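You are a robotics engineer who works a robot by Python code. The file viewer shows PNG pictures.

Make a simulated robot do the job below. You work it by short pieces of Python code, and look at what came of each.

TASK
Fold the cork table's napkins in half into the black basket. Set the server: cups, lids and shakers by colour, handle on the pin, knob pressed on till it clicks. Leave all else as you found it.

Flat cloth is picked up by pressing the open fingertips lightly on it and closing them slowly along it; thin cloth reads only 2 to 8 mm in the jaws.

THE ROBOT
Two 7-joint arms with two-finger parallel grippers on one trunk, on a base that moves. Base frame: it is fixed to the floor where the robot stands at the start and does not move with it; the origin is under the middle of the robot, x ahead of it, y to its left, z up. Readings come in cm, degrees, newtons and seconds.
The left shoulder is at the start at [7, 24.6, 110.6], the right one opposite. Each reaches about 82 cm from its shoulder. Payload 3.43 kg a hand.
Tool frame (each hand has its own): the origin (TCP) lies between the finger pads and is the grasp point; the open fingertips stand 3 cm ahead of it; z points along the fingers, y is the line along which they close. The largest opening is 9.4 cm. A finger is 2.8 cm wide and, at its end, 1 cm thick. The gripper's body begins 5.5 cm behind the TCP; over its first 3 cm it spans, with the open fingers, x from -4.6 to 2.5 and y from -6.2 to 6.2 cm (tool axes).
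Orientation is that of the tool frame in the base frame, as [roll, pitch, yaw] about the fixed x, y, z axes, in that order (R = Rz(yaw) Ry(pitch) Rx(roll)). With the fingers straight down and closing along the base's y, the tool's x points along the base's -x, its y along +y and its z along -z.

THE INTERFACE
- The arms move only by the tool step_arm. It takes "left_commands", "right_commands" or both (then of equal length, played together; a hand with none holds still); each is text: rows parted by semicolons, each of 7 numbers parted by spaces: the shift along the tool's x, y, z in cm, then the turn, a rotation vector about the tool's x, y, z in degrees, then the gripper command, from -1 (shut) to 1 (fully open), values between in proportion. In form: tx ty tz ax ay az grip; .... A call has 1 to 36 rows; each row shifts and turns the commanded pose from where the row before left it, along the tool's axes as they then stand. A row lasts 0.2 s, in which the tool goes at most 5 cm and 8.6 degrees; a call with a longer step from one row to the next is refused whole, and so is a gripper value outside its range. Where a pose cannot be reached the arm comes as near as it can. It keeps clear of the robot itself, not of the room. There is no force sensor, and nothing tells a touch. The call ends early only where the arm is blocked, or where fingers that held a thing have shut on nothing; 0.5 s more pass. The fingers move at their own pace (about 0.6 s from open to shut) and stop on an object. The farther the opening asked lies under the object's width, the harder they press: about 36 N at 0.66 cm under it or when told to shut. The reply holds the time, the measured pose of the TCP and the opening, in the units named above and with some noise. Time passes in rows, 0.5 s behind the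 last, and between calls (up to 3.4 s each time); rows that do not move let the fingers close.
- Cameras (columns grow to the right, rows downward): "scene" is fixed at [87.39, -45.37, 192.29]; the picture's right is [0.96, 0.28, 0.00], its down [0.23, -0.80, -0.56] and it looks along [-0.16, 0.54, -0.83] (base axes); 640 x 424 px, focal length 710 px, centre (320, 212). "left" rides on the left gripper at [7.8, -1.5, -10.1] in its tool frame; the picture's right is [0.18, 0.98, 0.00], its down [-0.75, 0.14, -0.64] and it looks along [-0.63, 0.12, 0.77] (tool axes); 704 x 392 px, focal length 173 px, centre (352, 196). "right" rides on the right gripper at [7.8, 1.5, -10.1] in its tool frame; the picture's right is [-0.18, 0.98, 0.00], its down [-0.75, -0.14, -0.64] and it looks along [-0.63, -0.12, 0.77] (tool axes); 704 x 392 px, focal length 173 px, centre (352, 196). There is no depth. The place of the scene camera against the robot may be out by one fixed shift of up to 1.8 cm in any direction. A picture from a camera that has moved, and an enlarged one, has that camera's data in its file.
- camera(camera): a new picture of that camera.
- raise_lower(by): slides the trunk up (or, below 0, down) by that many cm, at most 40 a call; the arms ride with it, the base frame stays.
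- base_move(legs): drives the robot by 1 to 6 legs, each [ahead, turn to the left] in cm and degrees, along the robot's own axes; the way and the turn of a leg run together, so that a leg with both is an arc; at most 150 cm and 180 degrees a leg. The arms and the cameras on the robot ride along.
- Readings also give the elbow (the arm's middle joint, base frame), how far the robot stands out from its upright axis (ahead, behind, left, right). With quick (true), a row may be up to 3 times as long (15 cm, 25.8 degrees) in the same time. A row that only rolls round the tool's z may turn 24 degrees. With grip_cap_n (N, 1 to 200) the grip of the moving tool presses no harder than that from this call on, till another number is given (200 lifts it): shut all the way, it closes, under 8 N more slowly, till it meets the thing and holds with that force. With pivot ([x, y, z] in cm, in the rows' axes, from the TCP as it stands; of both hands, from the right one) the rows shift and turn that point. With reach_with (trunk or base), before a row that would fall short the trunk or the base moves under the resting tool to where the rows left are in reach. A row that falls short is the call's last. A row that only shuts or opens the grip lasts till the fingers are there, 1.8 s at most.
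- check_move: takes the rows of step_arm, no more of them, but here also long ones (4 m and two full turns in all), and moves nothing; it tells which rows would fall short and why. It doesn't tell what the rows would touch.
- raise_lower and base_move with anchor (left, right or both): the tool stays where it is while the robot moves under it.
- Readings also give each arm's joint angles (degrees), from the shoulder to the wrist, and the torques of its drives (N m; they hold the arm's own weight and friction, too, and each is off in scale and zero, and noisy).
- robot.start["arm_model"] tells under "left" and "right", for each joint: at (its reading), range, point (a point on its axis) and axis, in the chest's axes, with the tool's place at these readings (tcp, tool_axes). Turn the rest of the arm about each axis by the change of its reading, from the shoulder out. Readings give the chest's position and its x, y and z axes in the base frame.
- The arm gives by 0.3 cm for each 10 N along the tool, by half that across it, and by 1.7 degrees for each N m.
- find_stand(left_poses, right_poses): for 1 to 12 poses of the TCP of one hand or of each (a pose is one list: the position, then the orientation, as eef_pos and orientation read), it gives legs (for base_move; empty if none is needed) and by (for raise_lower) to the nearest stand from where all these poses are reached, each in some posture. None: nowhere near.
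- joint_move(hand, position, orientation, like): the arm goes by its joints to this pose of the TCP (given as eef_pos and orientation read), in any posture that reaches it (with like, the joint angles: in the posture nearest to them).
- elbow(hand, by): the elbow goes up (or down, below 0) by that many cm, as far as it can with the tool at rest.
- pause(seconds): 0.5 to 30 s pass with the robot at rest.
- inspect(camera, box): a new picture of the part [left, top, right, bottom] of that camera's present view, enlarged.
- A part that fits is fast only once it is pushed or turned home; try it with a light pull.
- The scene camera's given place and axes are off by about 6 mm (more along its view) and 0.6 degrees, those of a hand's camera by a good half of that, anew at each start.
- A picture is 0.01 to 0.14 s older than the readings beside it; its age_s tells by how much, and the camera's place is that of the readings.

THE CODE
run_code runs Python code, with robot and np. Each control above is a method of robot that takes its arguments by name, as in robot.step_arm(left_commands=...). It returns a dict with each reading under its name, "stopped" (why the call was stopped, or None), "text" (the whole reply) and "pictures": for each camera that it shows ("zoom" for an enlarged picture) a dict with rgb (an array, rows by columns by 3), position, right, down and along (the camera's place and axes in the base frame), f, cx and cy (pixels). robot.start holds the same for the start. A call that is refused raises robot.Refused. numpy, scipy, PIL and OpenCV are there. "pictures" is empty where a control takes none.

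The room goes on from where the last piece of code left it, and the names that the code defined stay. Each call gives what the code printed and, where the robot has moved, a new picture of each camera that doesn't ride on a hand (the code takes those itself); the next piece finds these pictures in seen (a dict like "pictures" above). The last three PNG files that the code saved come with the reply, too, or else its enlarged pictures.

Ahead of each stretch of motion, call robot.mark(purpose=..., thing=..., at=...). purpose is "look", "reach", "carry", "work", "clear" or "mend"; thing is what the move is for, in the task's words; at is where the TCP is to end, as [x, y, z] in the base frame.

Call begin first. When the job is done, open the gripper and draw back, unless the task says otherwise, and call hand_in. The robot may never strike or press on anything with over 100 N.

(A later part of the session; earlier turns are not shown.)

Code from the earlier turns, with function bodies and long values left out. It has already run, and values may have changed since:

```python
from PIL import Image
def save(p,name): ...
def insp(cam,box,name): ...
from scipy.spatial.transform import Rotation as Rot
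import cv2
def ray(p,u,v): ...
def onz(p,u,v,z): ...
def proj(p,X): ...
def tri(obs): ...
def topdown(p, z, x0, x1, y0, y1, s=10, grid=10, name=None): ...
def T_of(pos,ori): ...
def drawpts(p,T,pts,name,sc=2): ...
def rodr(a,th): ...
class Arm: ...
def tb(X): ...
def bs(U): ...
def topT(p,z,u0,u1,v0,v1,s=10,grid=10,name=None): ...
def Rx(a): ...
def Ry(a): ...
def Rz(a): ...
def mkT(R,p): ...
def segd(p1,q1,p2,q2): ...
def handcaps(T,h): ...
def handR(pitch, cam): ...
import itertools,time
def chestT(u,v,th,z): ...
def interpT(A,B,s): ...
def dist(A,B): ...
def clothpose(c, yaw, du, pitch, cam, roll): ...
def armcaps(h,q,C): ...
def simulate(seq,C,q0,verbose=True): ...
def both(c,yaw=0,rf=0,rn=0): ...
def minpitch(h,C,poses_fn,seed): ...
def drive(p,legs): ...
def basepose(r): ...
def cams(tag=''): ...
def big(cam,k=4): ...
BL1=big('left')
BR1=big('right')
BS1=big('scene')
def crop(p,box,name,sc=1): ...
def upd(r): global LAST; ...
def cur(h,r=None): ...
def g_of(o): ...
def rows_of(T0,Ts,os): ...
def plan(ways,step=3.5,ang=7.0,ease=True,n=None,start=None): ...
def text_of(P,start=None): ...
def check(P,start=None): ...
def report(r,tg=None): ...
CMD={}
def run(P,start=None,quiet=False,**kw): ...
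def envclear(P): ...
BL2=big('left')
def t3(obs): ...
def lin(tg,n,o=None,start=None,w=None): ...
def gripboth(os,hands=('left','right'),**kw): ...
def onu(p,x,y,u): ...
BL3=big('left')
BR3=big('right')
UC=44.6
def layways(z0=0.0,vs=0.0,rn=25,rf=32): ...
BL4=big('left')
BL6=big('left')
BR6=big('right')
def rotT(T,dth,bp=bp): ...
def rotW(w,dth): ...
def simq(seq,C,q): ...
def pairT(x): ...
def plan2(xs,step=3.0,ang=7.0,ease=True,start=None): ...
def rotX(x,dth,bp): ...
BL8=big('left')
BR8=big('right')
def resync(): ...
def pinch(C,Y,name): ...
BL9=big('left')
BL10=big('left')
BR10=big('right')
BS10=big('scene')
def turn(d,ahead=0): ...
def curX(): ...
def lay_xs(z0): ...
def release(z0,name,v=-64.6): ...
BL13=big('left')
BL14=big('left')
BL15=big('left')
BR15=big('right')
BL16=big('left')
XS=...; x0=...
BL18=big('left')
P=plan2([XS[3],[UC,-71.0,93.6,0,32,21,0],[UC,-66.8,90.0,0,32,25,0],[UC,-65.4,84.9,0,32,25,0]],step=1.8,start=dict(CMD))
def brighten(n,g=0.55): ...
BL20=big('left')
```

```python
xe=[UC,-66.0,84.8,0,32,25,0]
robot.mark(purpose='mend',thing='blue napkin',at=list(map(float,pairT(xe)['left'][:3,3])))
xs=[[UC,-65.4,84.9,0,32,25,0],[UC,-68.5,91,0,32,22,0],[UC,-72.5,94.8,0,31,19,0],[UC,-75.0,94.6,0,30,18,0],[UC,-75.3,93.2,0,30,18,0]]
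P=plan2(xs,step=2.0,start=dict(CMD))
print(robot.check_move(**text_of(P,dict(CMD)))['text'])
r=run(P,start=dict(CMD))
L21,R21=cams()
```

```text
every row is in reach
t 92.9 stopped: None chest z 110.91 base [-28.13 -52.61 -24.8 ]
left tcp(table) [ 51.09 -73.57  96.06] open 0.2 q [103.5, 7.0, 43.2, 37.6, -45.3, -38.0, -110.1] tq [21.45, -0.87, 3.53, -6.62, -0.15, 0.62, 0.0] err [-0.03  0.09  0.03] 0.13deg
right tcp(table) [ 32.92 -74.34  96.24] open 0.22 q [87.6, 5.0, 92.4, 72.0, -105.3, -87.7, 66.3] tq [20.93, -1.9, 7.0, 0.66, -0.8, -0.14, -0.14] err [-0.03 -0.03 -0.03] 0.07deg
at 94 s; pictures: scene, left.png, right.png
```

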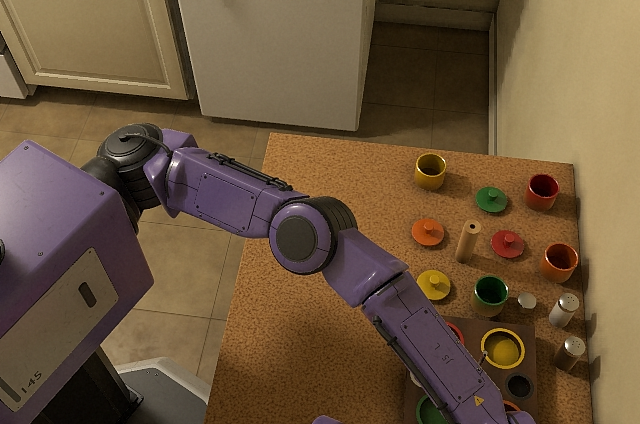

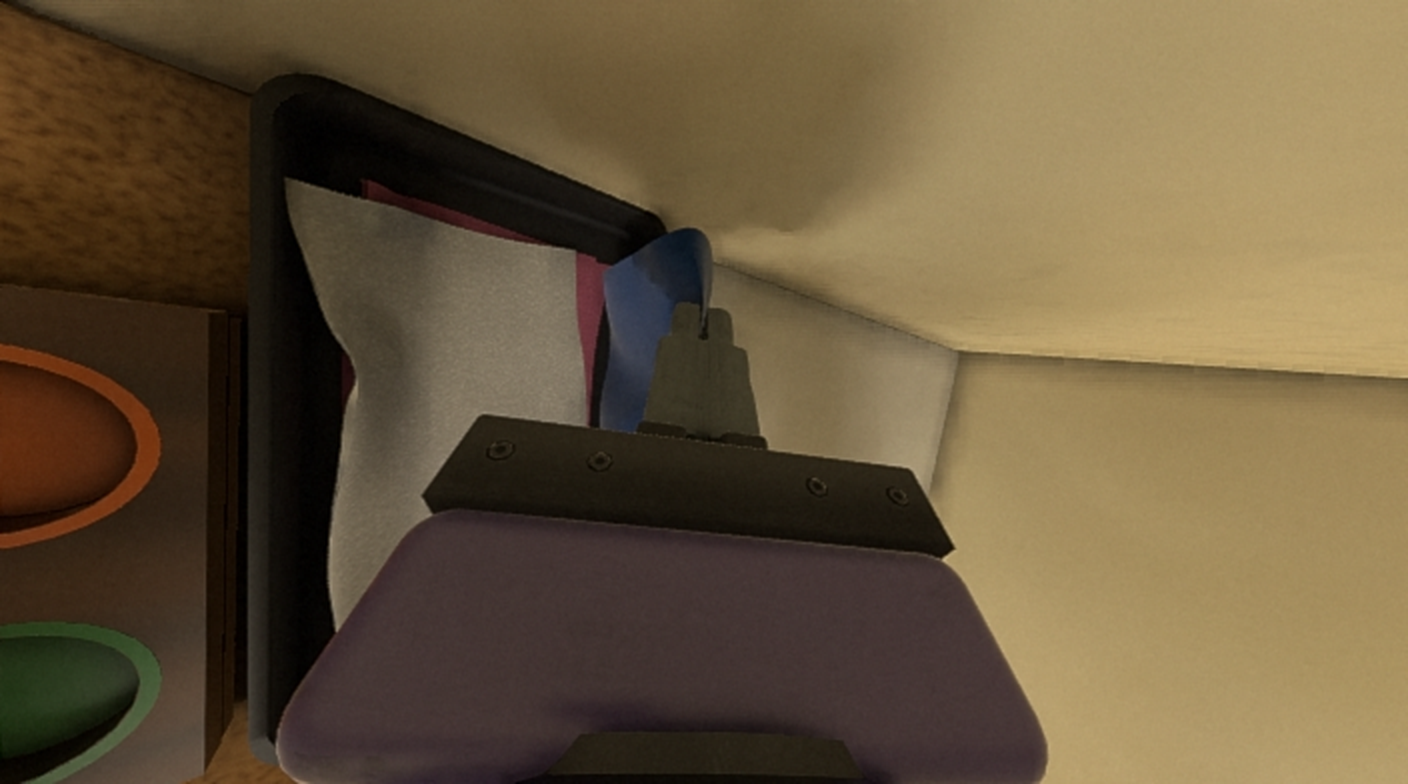

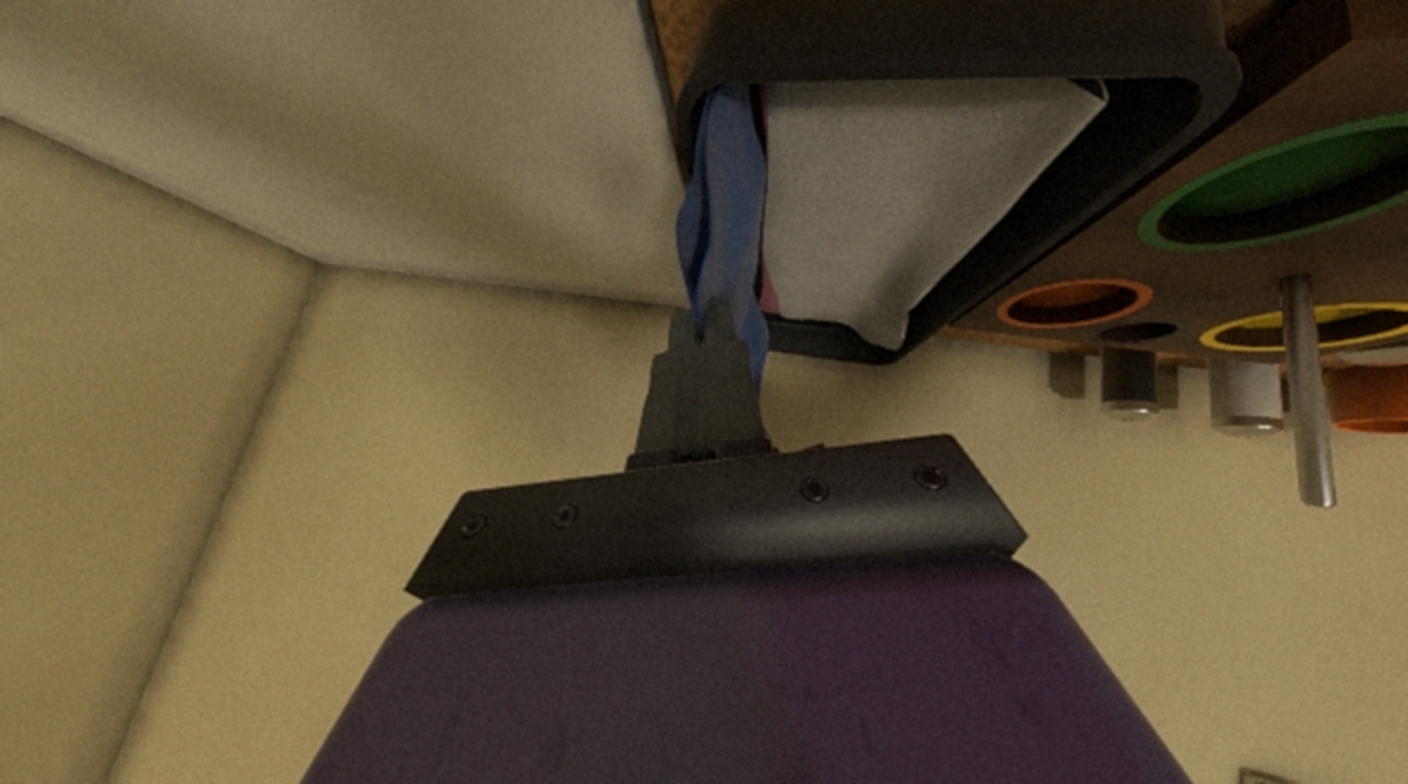

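```python
xs=[[UC,-75.3,93.2,0,30,18,0],[UC,-72.6,92.0,0,31,20,0],[UC,-69.8,89.7,0,32,23,0],[UC,-67.2,87.0,0,32,25,0],[UC,-65.5,84.7,0,32,25,0]]
P=plan2(xs,step=1.6,start=dict(CMD))
print(robot.check_move(**text_of(P,dict(CMD)))['text'])
r=run(P,start=dict(CMD))
z1=insp('left',[290,90,440,230],'a.png');brighten('a.png')
BL22=big('left')
im=topT(BL22,82.8,35,65,-85,-55,s=25,grid=5,name='c.png');
```

```text
every row is in reach
t 96.4 stopped: None chest z 110.73 base [-28.13 -52.61 -24.8 ]
left tcp(table) [ 51.14 -63.67  87.45] open 0.2 q [106.0, 21.9, 34.8, 59.8, -57.6, -17.6, -109.3] tq [21.33, -1.34, 4.71, -5.44, -0.17, 0.68, 0.06] err [ 0.01  0.09 -0.02] 0.18deg
right tcp(table) [ 32.97 -64.09  87.66] open 0.22 q [81.8, -14.9, 82.7, 56.6, -113.2, -87.4, 74.2] tq [19.0, -4.16, 5.33, 0.41, -0.84, -0.18, -0.19] err [0.02 0.04 0.04] 0.13deg
(392, 704, 3) {'position': array([110.61,  -6.17,  97.45]), 'right': array([ 0.27, -0.75,  0.6 ]), 'down': array([-0.96, -0.2 ,  0.17]), 'along': array([-0.01, -0.63, -0.78]), 'f': 485.6, 'cx': 315.6, 'cy': 296.8, 'age_s': 0.042}
at 96 s; pictures: scene, a.png, c.png
```

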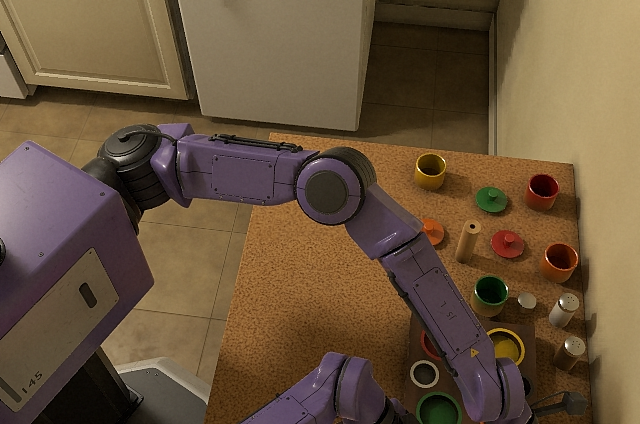

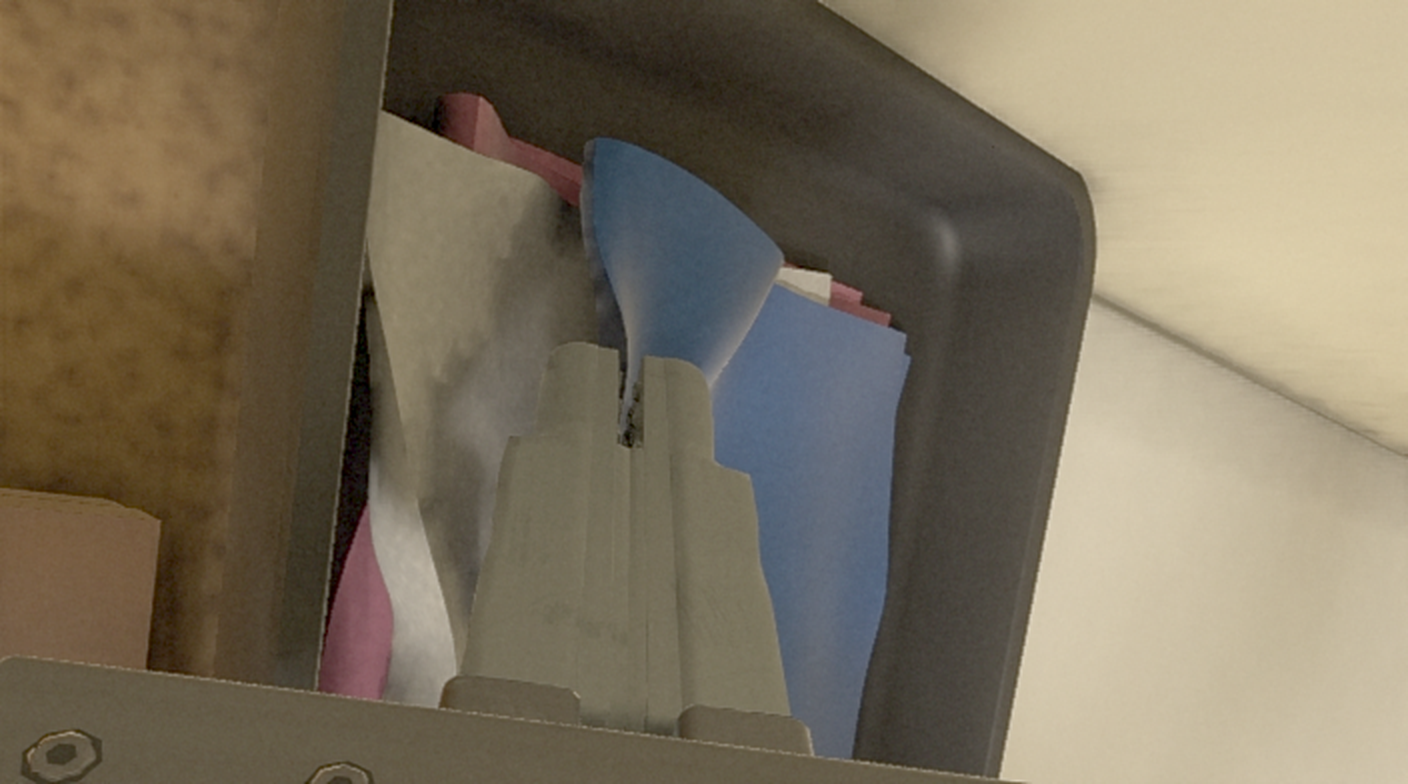

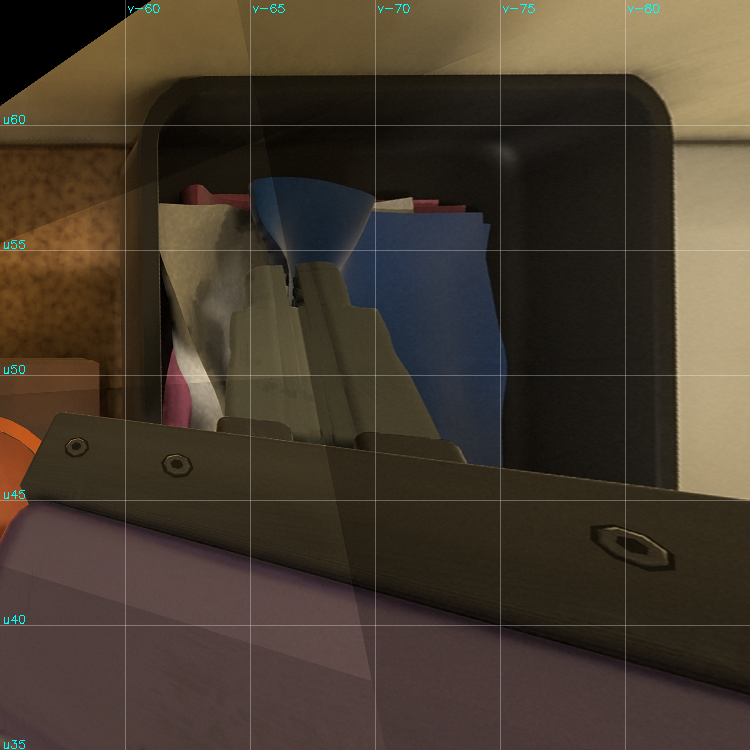

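```python
xs=[[UC,-64.8,84.5,0,32,25,1.6],[UC-1.2,-63.7,87,0,31,23,1.6],[UC-5,-64.5,95,0,10,5,4]]
robot.mark(purpose='clear',thing='blue napkin',at=list(map(float,pairT(xs[-1])['left'][:3,3])))
w=pairT(xs[0])
P=plan2(xs,step=2.2,start=w)
for h in P: P[h]=[(w[h],0),(w[h],1.6)]+P[h]
print(robot.check_move(**text_of(P,dict(CMD)))['text'])
r=run(P,start=dict(CMD))
BL23=big('left');BR23=big('right')
topT(BL23,83.0,25,65,-85,-45,s=20,grid=5,name='a.png');
z=insp('right',[240,40,420,190],'b.png');brighten('b.png',0.7)
z1=insp('left',[290,75,430,165],'c.png');brighten('c.png',0.7)
```

```text
every row is in reach
t 99.1 stopped: None chest z 110.59 base [-28.13 -52.61 -24.8 ]
left tcp(table) [ 46.17 -63.86  98.3 ] open 4.0 q [126.8, 12.6, 26.8, 70.2, -50.3, -44.9, -98.7] tq [18.89, -1.51, 4.19, -7.4, -0.2, 0.18, -0.05] err [0.04 0.07 0.08] 0.15deg
right tcp(table) [ 27.99 -64.17  98.25] open 4.01 q [87.8, 2.2, 96.4, 83.0, -99.1, -93.2, 83.1] tq [19.52, -0.94, 7.33, 0.45, -0.59, -0.09, -0.14] err [0.03 0.05 0.04] 0.30deg
(392, 704, 3) {'position': array([ 75.86, -17.98, 101.24]), 'right': array([-0.  ,  1.  ,  0.02]), 'down': array([ 0.21, -0.02,  0.98]), 'along': array([ 0.98,  0.01, -0.21]), 'f': 453.2, 'cx': 409.5, 'cy': 407.7, 'age_s': 0.041}
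(392, 704, 3) {'position': array([106.36, -11.35, 110.53]), 'right': array([ 0.29, -0.92,  0.27]), 'down': array([-0.96, -0.26,  0.14]), 'along': array([-0.06, -0.3 , -0.95]), 'f': 755.4, 'cx': 317.2, 'cy': 527.0, 'age_s': 0.038}
at 99 s; pictures: scene, a.png, b.png, c.png
```

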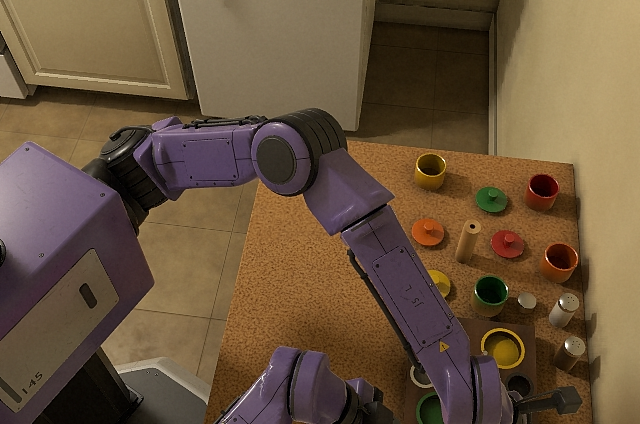

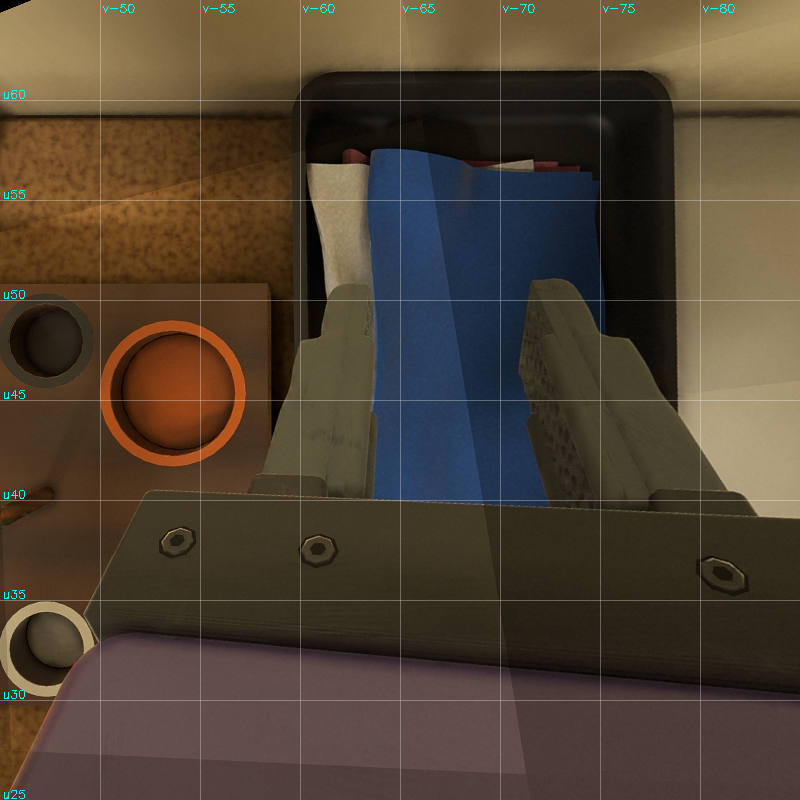

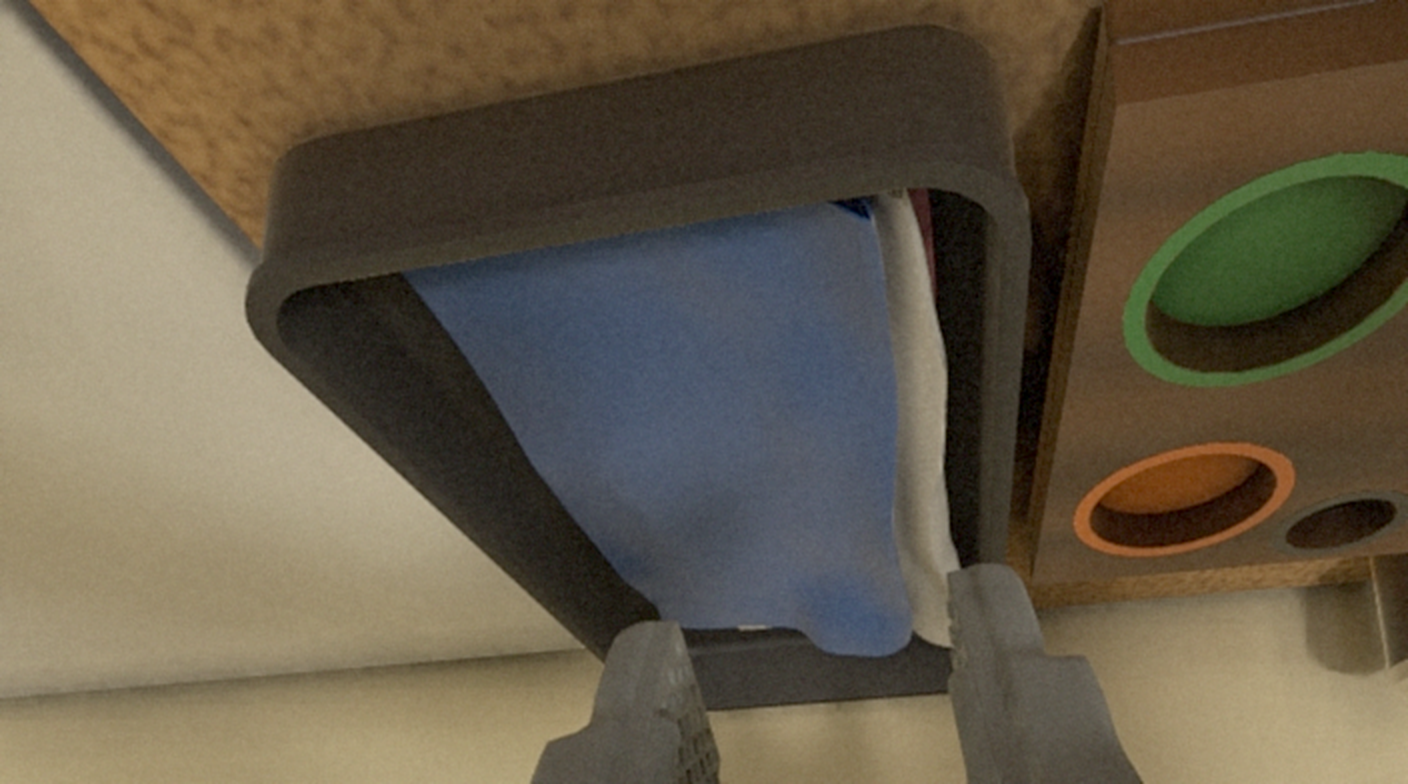

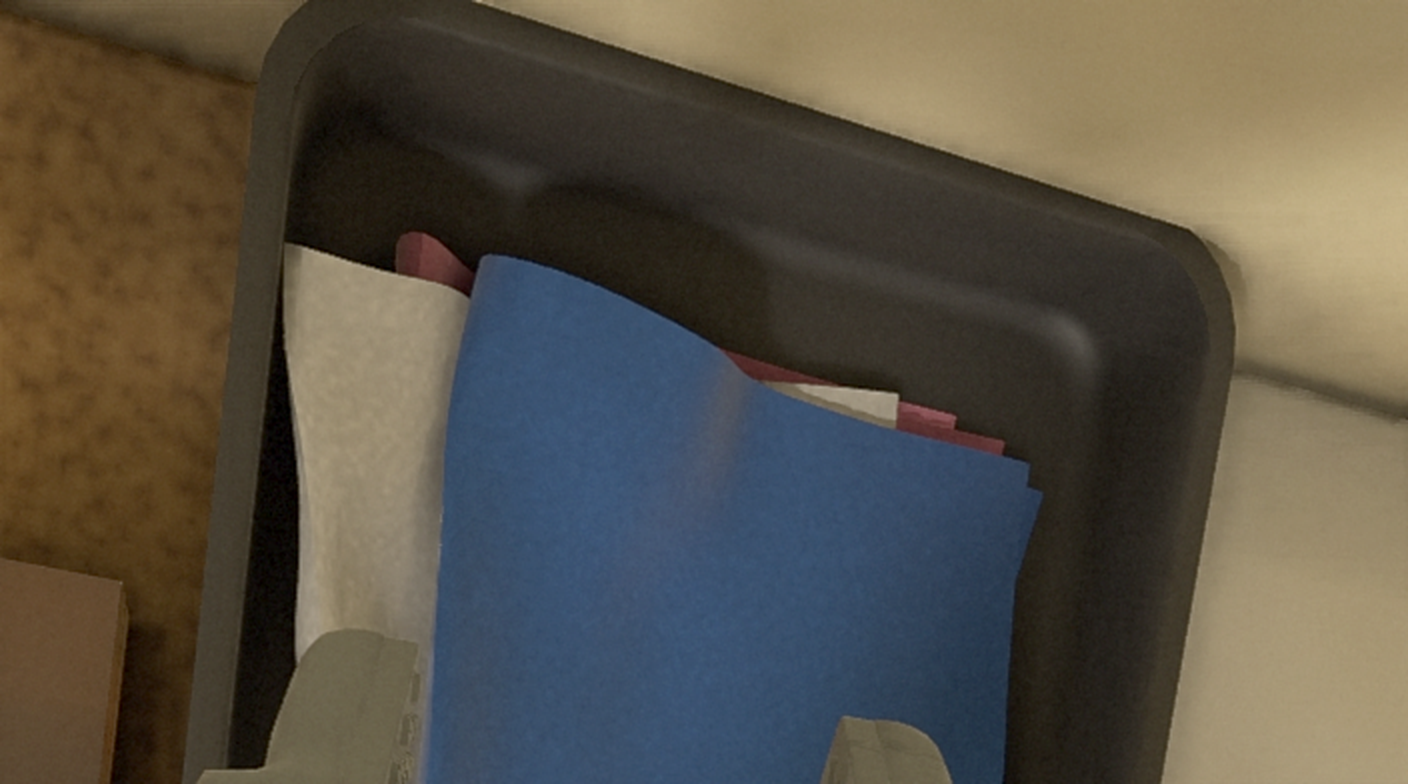

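```python
BS23=big('scene')
VIEWS=dict(L1=BL1,L2=BL2,L3=BL3,L4=BL4,L6=BL6,L8=BL8,L9=BL9,L10=BL10,L13=BL13,L14=BL14,L15=BL15,L16=BL16,L18=BL18,L20=BL20,L23=BL23,R1=BR1,R3=BR3,R6=BR6,R8=BR8,R10=BR10,R15=BR15,R23=BR23,S1=BS1,S10=BS10,S23=BS23)
ZP=81.85;SC=12;U0,U1,V0,V1=0,60,-79,0
def rect(p):
    us=np.arange(U1,U0,-1/SC); vs=np.arange(V1,V0,-1/SC)
    U,V=np.meshgrid(us,vs,indexing='ij')
    P=bs(np.stack([U,V,np.full_like(U,ZP)],-1))
    uv=proj(p,P).astype(np.float32);w=(P-p['position'])@p['along']
    H,W=p['rgb'].shape[:2]
    ok=(w>0.1)&(uv[...,0]>2)&(uv[...,0]<W-2)&(uv[...,1]>2)&(uv[...,1]<H-2);uv[~ok]=-10
    im=cv2.remap(cv2.GaussianBlur(p['rgb'],(0,0),0.8),uv[...,0]-0.5,uv[...,1]-0.5,cv2.INTER_LINEAR)
    hsv=cv2.cvtColor(cv2.GaussianBlur(im,(0,0),3),cv2.COLOR_RGB2HSV)
    m=ok&(hsv[...,0]>=9)&(hsv[...,0]<=21)&(hsv[...,1]>125)
    g=np.log(im.astype(np.float32).mean(-1)+5)
    g=cv2.GaussianBlur(g,(0,0),1.0)-cv2.GaussianBlur(g,(0,0),5)
    return np.clip(g,-0.2,0.2),m
RECT={k:rect(p) for k,p in VIEWS.items()}
def match(ka,kb,hw=18,sr=18,stp=30):
    ga,ma=RECT[ka];gb,mb=RECT[kb];out=[]
    ea=cv2.erode(ma.astype(np.uint8),np.ones((2*hw+1,2*hw+1)));
    for r in range(hw+sr,ga.shape[0]-hw-sr,stp):
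        for c in range(hw+sr,ga.shape[1]-hw-sr,stp):
            if not ea[r,c] or not mb[r,c]: continue
            t=ga[r-hw:r+hw+1,c-hw:c+hw+1];s=gb[r-hw-sr:r+hw+sr+1,c-hw-sr:c+hw+sr+1]
            n=cv2.matchTemplate(s,t,cv2.TM_CCOEFF_NORMED);_,mx,_,(x,y)=cv2.minMaxLoc(n)
            if mx<0.72 or x in(0,2*sr) or y in (0,2*sr): continue
            dx=(n[y,x-1]-n[y,x+1])/(2*(n[y,x-1]-2*mx+n[y,x+1]));dy=(n[y-1,x]-n[y+1,x])/(2*(n[y-1,x]-2*mx+n[y+1,x]))
            r2=r+y-sr+dy;c2=c+x-sr+dx
            Pa=bs([U1-r/SC,V1-c/SC,ZP]);Pb=bs([U1-r2/SC,V1-c2/SC,ZP])
            out.append([*proj(VIEWS[ka],Pa),*proj(VIEWS[kb],Pb)])
    return np.array(out)
MT={}
ks=list(VIEWS)
for i,a in enumerate(ks):
    for b in ks[i+1:]:
        if a[0]=='S' and b[0]=='S':continue
        m=match(a,b)
        if len(m)>=4: MT[a,b]=m
print(len(MT),{k:sum(len(m) for kk,m in MT.items() if k in kk) for k in ks})
```

```text
143 {'L1': 467, 'L2': 12, 'L3': 188, 'L4': 0, 'L6': 165, 'L8': 382, 'L9': 192, 'L10': 576, 'L13': 296, 'L14': 546, 'L15': 155, 'L16': 107, 'L18': 638, 'L20': 25, 'L23': 307, 'R1': 112, 'R3': 203, 'R6': 129, 'R8': 70, 'R10': 505, 'R15': 310, 'R23': 132, 'S1': 112, 'S10': 448, 'S23': 361}
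at 99 s; pictures: 605_zoom.png, 606_zoom.png, 607_zoom.png
```

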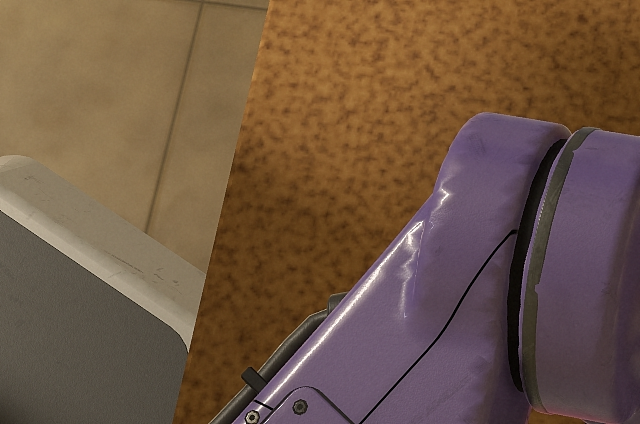

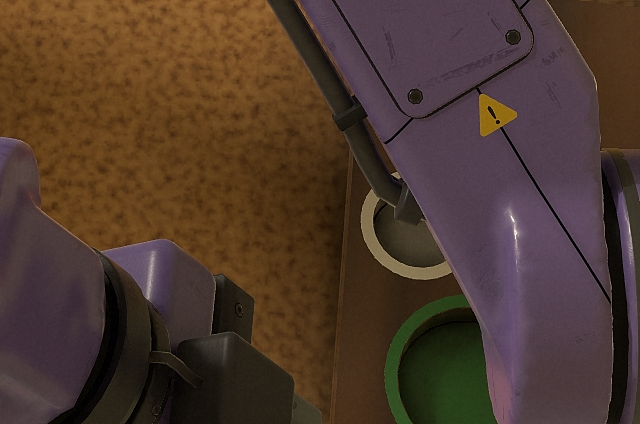

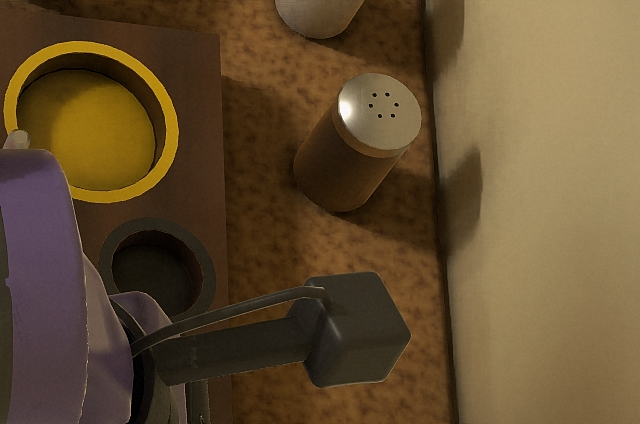

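```python
from scipy.optimize import least_squares
def camT(p):
    R=np.stack([p['right'],p['down'],p['along']],1);return mkT(Rot.from_matrix(R).as_matrix(),p['position'])
def dT(x): return mkT(Rot.from_rotvec(np.radians(x[3:6])).as_matrix(),x[:3])
def hit(T,p,px,z):
    d=np.c_[(px[:,0]-p['cx'])/p['f'],(px[:,1]-p['cy'])/p['f'],np.ones(len(px))]@T[:3,:3].T
    return T[:3,3]+d*((z-T[2,3])/d[:,2])[:,None]
def solveBA(useview=True,x0=None):
    ks=[k for k in VIEWS if any(k in kk for kk in MT)]
    vk=[k for k in ks if k[0]!='S']
    T0={k:camT(VIEWS[k]) for k in ks}
    sub={kk:m[np.linspace(0,len(m)-1,min(len(m),25)).astype(int)] for kk,m in MT.items()}
    def unpack(x):
        D={'L':dT(x[0:6]),'R':dT(x[6:12]),'S':dT(x[12:18])};z=x[18]
        Ts={k:T0[k]@D[k[0]] for k in ks}
        if useview:
            for i,k in enumerate(vk): Ts[k]=Ts[k]@dT(x[19+6*i:25+6*i])
        return D,z,Ts
    def f(x):
        D,z,Ts=unpack(x);res=[]
        for (a,b),m in sub.items():
            e=(hit(Ts[a],VIEWS[a],m[:,:2],z)-hit(Ts[b],VIEWS[b],m[:,2:],z))[:,:2].ravel()/0.03
            res.append(e/np.sqrt(np.sqrt(1+e*e/2)))
        res.append(x[:12]/np.array([0.4]*3+[0.4]*3+[0.4]*3+[0.4]*3));res.append(x[12:18]/np.array([1.5]*3+[0.6]*3))
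        if useview: res.append(x[19:]/np.tile([0.06]*3+[0.1]*3,len(vk)))
        return np.concatenate(res)
    x=np.zeros(19+(6*len(vk) if useview else 0));x[18]=81.85
    s=least_squares(f,x,method='lm')
    D,z,Ts=unpack(s.x)
    cov=np.linalg.inv(s.jac.T@s.jac)
    es=np.concatenate([np.linalg.norm((hit(Ts[a],VIEWS[a],m[:,:2],z)-hit(Ts[b],VIEWS[b],m[:,2:],z))[:,:2],axis=1) for (a,b),m in MT.items()])
    print('L',s.x[:6],'sd',np.sqrt(np.diag(cov))[:6]);print('R',s.x[6:12],'sd',np.sqrt(np.diag(cov))[6:12]);print('S',s.x[12:18],'z',z,np.sqrt(cov[18,18]))
    print('err median %.3f 90%% %.3f'%(np.median(es),np.percentile(es,90)))
    if useview:
        for i,k in enumerate(vk): print(k,s.x[19+6*i:25+6*i])
    return D,z,Ts
t0=time.time()
D0,z0_,Ts0=solveBA(False)
DC,ZTAB,TSV=solveBA(True);print(time.time()-t0)
```

```text
L [ 0.25  0.16 -0.33 -0.02 -0.12 -0.08] sd [0.   0.   0.01 0.   0.   0.  ]
R [-0.05 -0.27  0.47 -0.08 -0.02  0.22] sd [0.   0.01 0.   0.   0.   0.  ]
S [-0.36  0.71  1.02 -0.06 -0.19 -0.16] z 81.77963241574221 0.006350774455719018
err median 0.048 90% 0.408
L [ 0.03  0.5  -0.82 -0.02 -0.14 -0.37] sd [0.03 0.04 0.07 0.03 0.03 0.06]
R [0.06 0.47 0.32 0.01 0.34 0.1 ] sd [0.03 0.08 0.03 0.04 0.06 0.04]
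S [ 0.14  0.59  1.92 -0.04 -0.55 -0.4 ] z 82.73613372937949 0.08577312927943603
err median 0.017 90% 0.355
L1 [ 0.09 -0.2   0.04 -0.01  0.2  -0.01]
L2 [-0.04 -0.06 -0.1   0.1  -0.15  0.1 ]
L3 [-0.   -0.15  0.12 -0.   -0.19  0.06]
L6 [ 0.    0.11  0.   -0.02 -0.02 -0.09]
L8 [ 0.09 -0.04 -0.07  0.02  0.05 -0.06]
L9 [ 0.11  0.01 -0.17  0.1   0.09 -0.11]
L10 [ 0.14 -0.03  0.01  0.01  0.   -0.07]
L13 [-0.01  0.13  0.03  0.01 -0.02 -0.07]
L14 [-0.   -0.17 -0.03  0.08  0.05 -0.02]
L15 [-0.02  0.26 -0.01 -0.06 -0.03 -0.02]
L16 [-0.06  0.33 -0.17 -0.04  0.01 -0.  ]
L18 [ 0.02 -0.17  0.01 -0.01  0.04 -0.09]
L20 [-0.3  -0.14  0.3  -0.19 -0.06  0.43]
L23 [-0.03  0.13  0.01  0.01  0.03 -0.06]
R1 [-0.06 -0.33 -0.08 -0.45  0.08 -0.13]
R3 [-0.01  0.03  0.22  0.03 -0.12  0.05]
R6 [-0.08  0.05 -0.02  0.03  0.13  0.03]
R8 [ 0.17  0.22 -0.    0.16 -0.22 -0.02]
R10 [-0.06  0.02  0.15  0.05 -0.01  0.02]
R15 [ 0.1  -0.02 -0.2   0.12  0.01  0.02]
R23 [-0.06  0.04 -0.06  0.06  0.16  0.04]
24.915470361709595
at 99 s; pictures: none, as the robot has not moved
```

```python
def errs(Ts,z):
    return {kk:np.linalg.norm((hit(Ts[kk[0]],VIEWS[kk[0]],m[:,:2],z)-hit(Ts[kk[1]],VIEWS[kk[1]],m[:,2:],z))[:,:2],axis=1) for kk,m in MT.items()}
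E=errs(Ts0,z0_)
for k in ks:
    e=[v for kk,v in E.items() if k in kk]
    if e: e=np.concatenate(e);print(k,len(e),'med %.3f'%np.median(e),'frac>0.25 %.2f'%np.mean(e>0.25))
import matplotlib;matplotlib.use('Agg');import matplotlib.pyplot as plt
plt.figure(figsize=(11,9))
for kk,m in MT.items():
    P=tb(hit(Ts0[kk[0]],VIEWS[kk[0]],m[:,:2],z0_));Q=tb(hit(Ts0[kk[1]],VIEWS[kk[1]],m[:,2:],z0_))
    plt.quiver(-P[:,1],P[:,0],-(Q-P)[:,1]*4,(Q-P)[:,0]*4,angles='xy',scale_units='xy',scale=1,width=0.002,color='r' if kk[1][0]=='S' else 'b')
plt.axis('equal');plt.savefig('a.png')
```

```text
L1 467 med 0.053 frac>0.25 0.13
L2 12 med 0.068 frac>0.25 0.00
L3 188 med 0.129 frac>0.25 0.25
L6 165 med 0.020 frac>0.25 0.13
L8 382 med 0.044 frac>0.25 0.14
L9 192 med 0.043 frac>0.25 0.14
L10 576 med 0.038 frac>0.25 0.11
L13 296 med 0.021 frac>0.25 0.06
L14 546 med 0.056 frac>0.25 0.10
L15 155 med 0.047 frac>0.25 0.01
L16 107 med 0.034 frac>0.25 0.01
L18 638 med 0.039 frac>0.25 0.12
L20 25 med 0.057 frac>0.25 0.48
L23 307 med 0.024 frac>0.25 0.05
R1 112 med 0.263 frac>0.25 0.54
R3 203 med 0.127 frac>0.25 0.18
R6 129 med 0.131 frac>0.25 0.19
R8 70 med 0.177 frac>0.25 0.40
R10 505 med 0.051 frac>0.25 0.10
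R15 310 med 0.066 frac>0.25 0.06
R23 132 med 0.167 frac>0.25 0.20
S1 112 med 0.071 frac>0.25 0.23
S10 448 med 0.034 frac>0.25 0.10
S23 361 med 0.034 frac>0.25 0.08
Traceback (most recent call last):
  File "code56", line 8, in <module>
    import matplotlib;matplotlib.use('Agg');import matplotlib.pyplot as plt
    ^^^^^^^^^^^^^^^^^
ModuleNotFoundError: No module named 'matplotlib'
at 99 s; pictures: none, as the robot has not moved
```

```python
def drawres(Ts,z,name,gain=4):
    im=topT(BS1,81.8,0,62,-80,2,s=13,grid=0).copy();im=(im*0.5).astype(np.uint8)
    for kk,m in MT.items():
        P=tb(hit(Ts[kk[0]],VIEWS[kk[0]],m[:,:2],z));Q=tb(hit(Ts[kk[1]],VIEWS[kk[1]],m[:,2:],z))
        for p,q in zip(P,Q):
            q=p+(q-p)*gain
            cv2.line(im,(int((2-p[1])*13),int((62-p[0])*13)),(int((2-q[1])*13),int((62-q[0])*13)),(255,80,80) if 'R' in kk[0]+kk[1] else (0,255,255),1)
    Image.fromarray(im).save(name)
drawres(Ts0,z0_,'a.png')
```

```text
at 99 s; pictures: a.png
```

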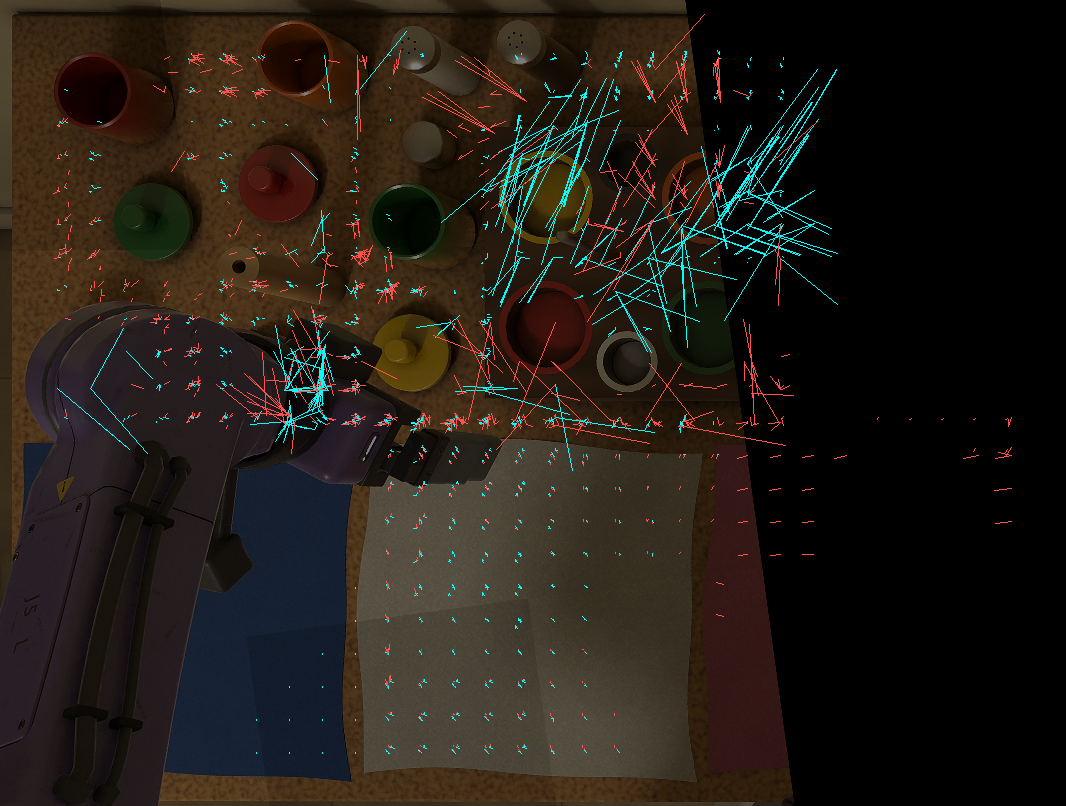

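```python
MT_all=dict(MT)
def filt(Ts,z,thr):
    out={}
    for kk,m in MT_all.items():
        P=tb(hit(Ts[kk[0]],VIEWS[kk[0]],m[:,:2],z));Q=tb(hit(Ts[kk[1]],VIEWS[kk[1]],m[:,2:],z))
        bad=((P[:,0]>29.5)&(P[:,0]<53)&(P[:,1]<-35)&(P[:,1]>-61))|(np.hypot(P[:,0]-32.5,P[:,1]+20)<4.2)|(np.linalg.norm(P-Q,axis=1)>thr)
        if (~bad).sum()>=4: out[kk]=m[~bad]
    return out
MT=filt(Ts0,z0_,0.42)
DC,ZTAB,TSV=solveBA(True)
MT=filt({**Ts0,**TSV},ZTAB,0.07)
DC,ZTAB,TSV=solveBA(True)
drawres(TSV,ZTAB,'a.png',10)
```

```text
L [ 0.3   0.23 -0.43 -0.03 -0.15 -0.1 ] sd [0.03 0.04 0.07 0.03 0.03 0.06]
R [-0.1   0.02  0.37 -0.   -0.    0.18] sd [0.03 0.08 0.03 0.04 0.06 0.04]
S [-0.1   0.63  1.12 -0.08 -0.3  -0.16] z 81.97107417231945 0.08635827187095221
err median 0.009 90% 0.039
L1 [ 0.03  0.02  0.01 -0.08 -0.06 -0.07]
L3 [-0.05 -0.02 -0.01  0.07 -0.05  0.03]
L6 [-0.02 -0.02  0.01 -0.02 -0.03  0.04]
L8 [ 0.01  0.01 -0.02 -0.    0.03 -0.02]
L9 [ 0.02  0.01 -0.02  0.03  0.06 -0.04]
L10 [ 0.04  0.01 -0.01 -0.02  0.   -0.02]
L13 [-0.02 -0.02  0.03  0.01 -0.04  0.03]
L14 [-0.01 -0.04 -0.01  0.09  0.02  0.05]
L15 [ 0.02  0.06  0.02 -0.06  0.   -0.01]
L16 [ 0.03  0.07 -0.   -0.05  0.02 -0.02]
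L18 [-0.01 -0.05 -0.01  0.    0.01 -0.02]
L20 [ 0.01 -0.02  0.    0.02  0.01 -0.  ]
L23 [-0.03 -0.    0.01  0.01  0.02  0.05]
R1 [-0.05  0.01  0.03 -0.05  0.03  0.08]
R3 [-0.05  0.02  0.   -0.01 -0.1  -0.  ]
R6 [-0.04  0.01 -0.03 -0.07  0.01 -0.02]
R8 [ 0.02 -0.02  0.04 -0.01 -0.02  0.02]
R10 [ 0.03 -0.01  0.04  0.06 -0.01 -0.03]
R15 [ 0.1  -0.02 -0.01  0.12  0.03 -0.  ]
R23 [-0.02  0.01 -0.06 -0.04  0.05 -0.03]
L [ 0.3   0.21 -0.42 -0.03 -0.15 -0.11] sd [0.03 0.04 0.08 0.03 0.03 0.06]
R [-0.1   0.01  0.38  0.    0.01  0.18] sd [0.03 0.08 0.03 0.04 0.06 0.04]
S [-0.09  0.62  1.09 -0.09 -0.3  -0.16] z 81.94728160180833 0.08710647323693979
err median 0.008 90% 0.030
L1 [ 0.03  0.03 -0.   -0.07 -0.06 -0.08]
L3 [-0.05 -0.02 -0.01  0.07 -0.05  0.02]
L6 [-0.02 -0.02  0.01 -0.01 -0.03  0.04]
L8 [ 0.02  0.   -0.02 -0.01  0.03 -0.02]
L9 [ 0.02  0.01 -0.02  0.02  0.06 -0.04]
L10 [ 0.04  0.   -0.01 -0.03 -0.   -0.02]
L13 [-0.02 -0.02  0.03  0.01 -0.04  0.03]
L14 [-0.01 -0.03 -0.01  0.09  0.02  0.05]
L15 [ 0.02  0.05  0.02 -0.07 -0.   -0.01]
L16 [ 0.03  0.05  0.   -0.06  0.02 -0.01]
L18 [-0.01 -0.04 -0.01  0.01  0.01 -0.02]
L20 [ 0.   -0.02  0.    0.02  0.01  0.  ]
L23 [-0.04 -0.    0.01  0.02  0.02  0.05]
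R1 [-0.04  0.01  0.04 -0.04  0.02  0.1 ]
R3 [-0.05  0.01  0.   -0.02 -0.1  -0.  ]
R6 [-0.05  0.02 -0.03 -0.07  0.02 -0.03]
R8 [ 0.01 -0.03  0.03 -0.01  0.01  0.03]
R10 [ 0.04 -0.    0.03  0.06 -0.02 -0.04]
R15 [ 0.11 -0.02 -0.01  0.12  0.03 -0.  ]
R23 [-0.03  0.02 -0.05 -0.04  0.06 -0.04]
at 99 s; pictures: a.png
```

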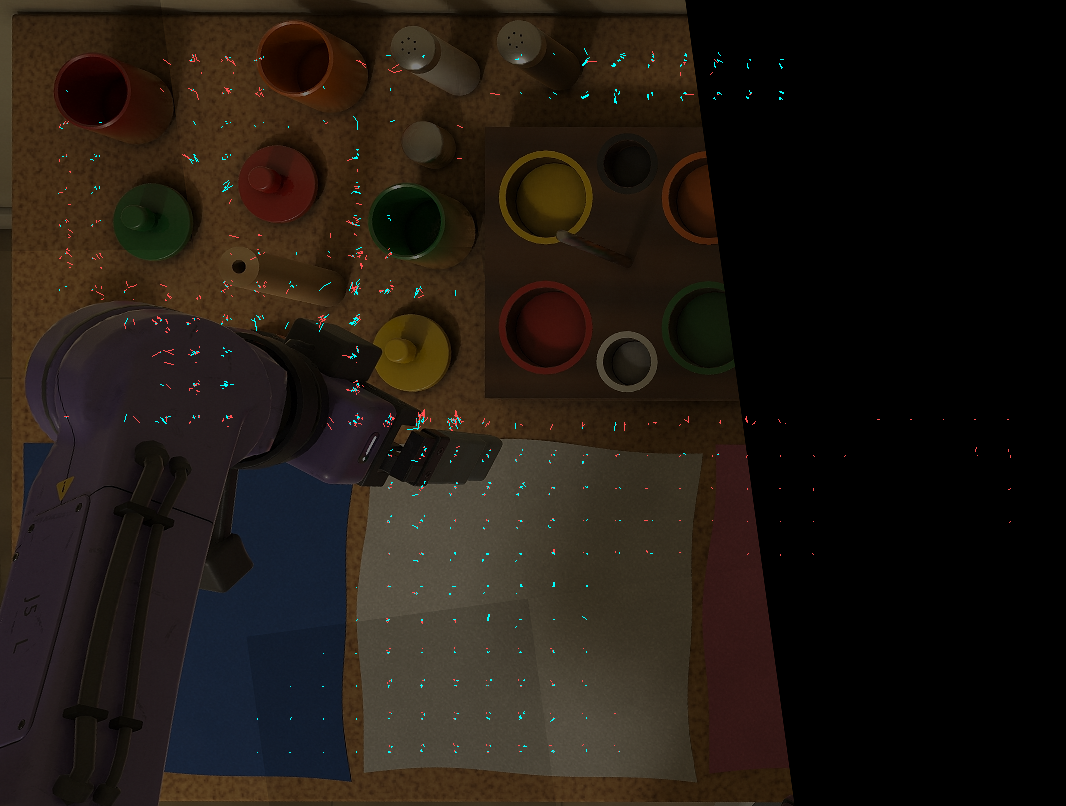

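```python
def withT(p,T):
    q=dict(p);q['position']=T[:3,3].copy();q['right']=T[:3,0].copy();q['down']=T[:3,1].copy();q['along']=T[:3,2].copy();return q
def cal(p,c=None):
    c=c or p['cam'][0].upper()
    return withT(p,camT(p)@DC[c])
CV={k:(withT(VIEWS[k],TSV[k]) if k in TSV else cal(VIEWS[k])) for k in VIEWS}
from scipy.ndimage import map_coordinates
def circ(x,a): return bs(np.stack([x[0]+x[3]*np.cos(a),x[1]+x[3]*np.sin(a),np.full_like(a,x[2])],-1))
def fimg(p):
    if '_f' not in p or p['_f'].shape[:2]!=p['rgb'].shape[:2]:
        p['_f']=cv2.GaussianBlur(np.sqrt(p['rgb'].astype(np.float32)+4),(0,0),0.9)
    return p['_f']
def edgepts(p,x,rng_cm,N=72,amask=None,thr=0.25):
    a=np.linspace(0,2*np.pi,N,endpoint=False)
    if amask is not None: a=a[amask(a,p)]
    uv=proj(p,circ(x,a));t=proj(p,circ(x,a+0.01))-uv;t/=np.linalg.norm(t,axis=1)[:,None];n=np.c_[t[:,1],-t[:,0]]
    x2=np.array(x,float);x2[3]+=rng_cm
    k=np.maximum(np.abs(((proj(p,circ(x2,a))-uv)*n).sum(1)),1.5)
    F=fimg(p);H,W=F.shape[:2];out=[]
    for i in range(len(a)):
        if not(8<uv[i,0]<W-8 and 8<uv[i,1]<H-8):continue
        s=np.arange(-k[i]-1,k[i]+1.01,0.25);q=uv[i]+s[:,None]*n[i]-0.5
        v=np.stack([map_coordinates(F[...,c],[q[:,1],q[:,0]],order=1) for c in range(3)],1)
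        g=np.linalg.norm(v[4:]-v[:-4],axis=1);j=np.argmax(g)
        if g[j]<thr or j==0 or j==len(g)-1:continue
        out.append((a[i],*(uv[i]+s[j+2]*n[i]),*n[i]))
    return np.array(out).reshape(-1,5)
def fitcirc(x,views,rngs=(0.3,0.2,0.12,0.08),fix=(),amask=None,thr=0.25,V=None):
    x=np.array(x,float);V=V or CV;free=[i for i in range(4) if i not in fix]
    for rg in rngs:
        E={k:edgepts(V[k],x,rg,amask=amask,thr=thr) for k in views}
        def f(y):
            xx=x.copy();xx[free]=y;r=[]
            for k,e in E.items():
                if len(e)==0:continue
                P=circ(xx,e[:,0]);sc=((P-V[k]['position'])@V[k]['along'])/V[k]['f']
                r.append(((proj(V[k],P)-e[:,1:3])*e[:,3:5]).sum(1)*sc)
            return np.concatenate(r)
        s=least_squares(f,x[free],loss='cauchy',f_scale=max(rg/5,0.02));x[free]=s.x
    r=f(s.x)
    return x,len(r),float(np.median(np.abs(r)))
def sheet(items,name,size=260,half=None,V=None,gamma=0.8):
    # items: list of (view, [circles])
    V=V or CV;tiles=[]
    for k,cs in items:
        p=V[k];a=np.linspace(0,2*np.pi,48,endpoint=False);uvs=[proj(p,circ(np.array(c,float),a)) for c in cs];al=np.vstack(uvs)
        c=(al.max(0)+al.min(0))/2;h=(al.max(0)-al.min(0)).max()/2*1.35+4;sc=size/(2*h)
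        M=np.array([[sc,0,-(c[0]-h-0.5)*sc-0.5],[0,sc,-(c[1]-h-0.5)*sc-0.5]])
        im=cv2.warpAffine(p['rgb'],M,(size,size),flags=cv2.INTER_CUBIC);im=(255*(im/255)**gamma).astype(np.uint8)
        for uv in uvs:
            for q in (uv-(c-h))*sc-0.5: cv2.circle(im,(int(round(q[0]*8)),int(round(q[1]*8))),6,(0,255,255),-1,cv2.LINE_AA,3)
        cv2.putText(im,k,(3,14),0,0.5,(255,255,255),1);tiles.append(im)
    nc=max(1,1320//size)
    while len(tiles)%nc: tiles.append(np.zeros_like(tiles[0]))
    Image.fromarray(np.vstack([np.hstack(tiles[i:i+nc]) for i in range(0,len(tiles),nc)])).save(name)
topT(CV['S10'],87.2,25,62,-60,0,s=20,grid=5,name='a.png');topT(CV['L10'],87.2,25,62,-60,0,s=20,grid=5,name='b.png');topT(CV['L18'],84.4,25,62,-60,0,s=20,grid=5,name='c.png');
```

```text
at 99 s; pictures: a.png, b.png, c.png
```

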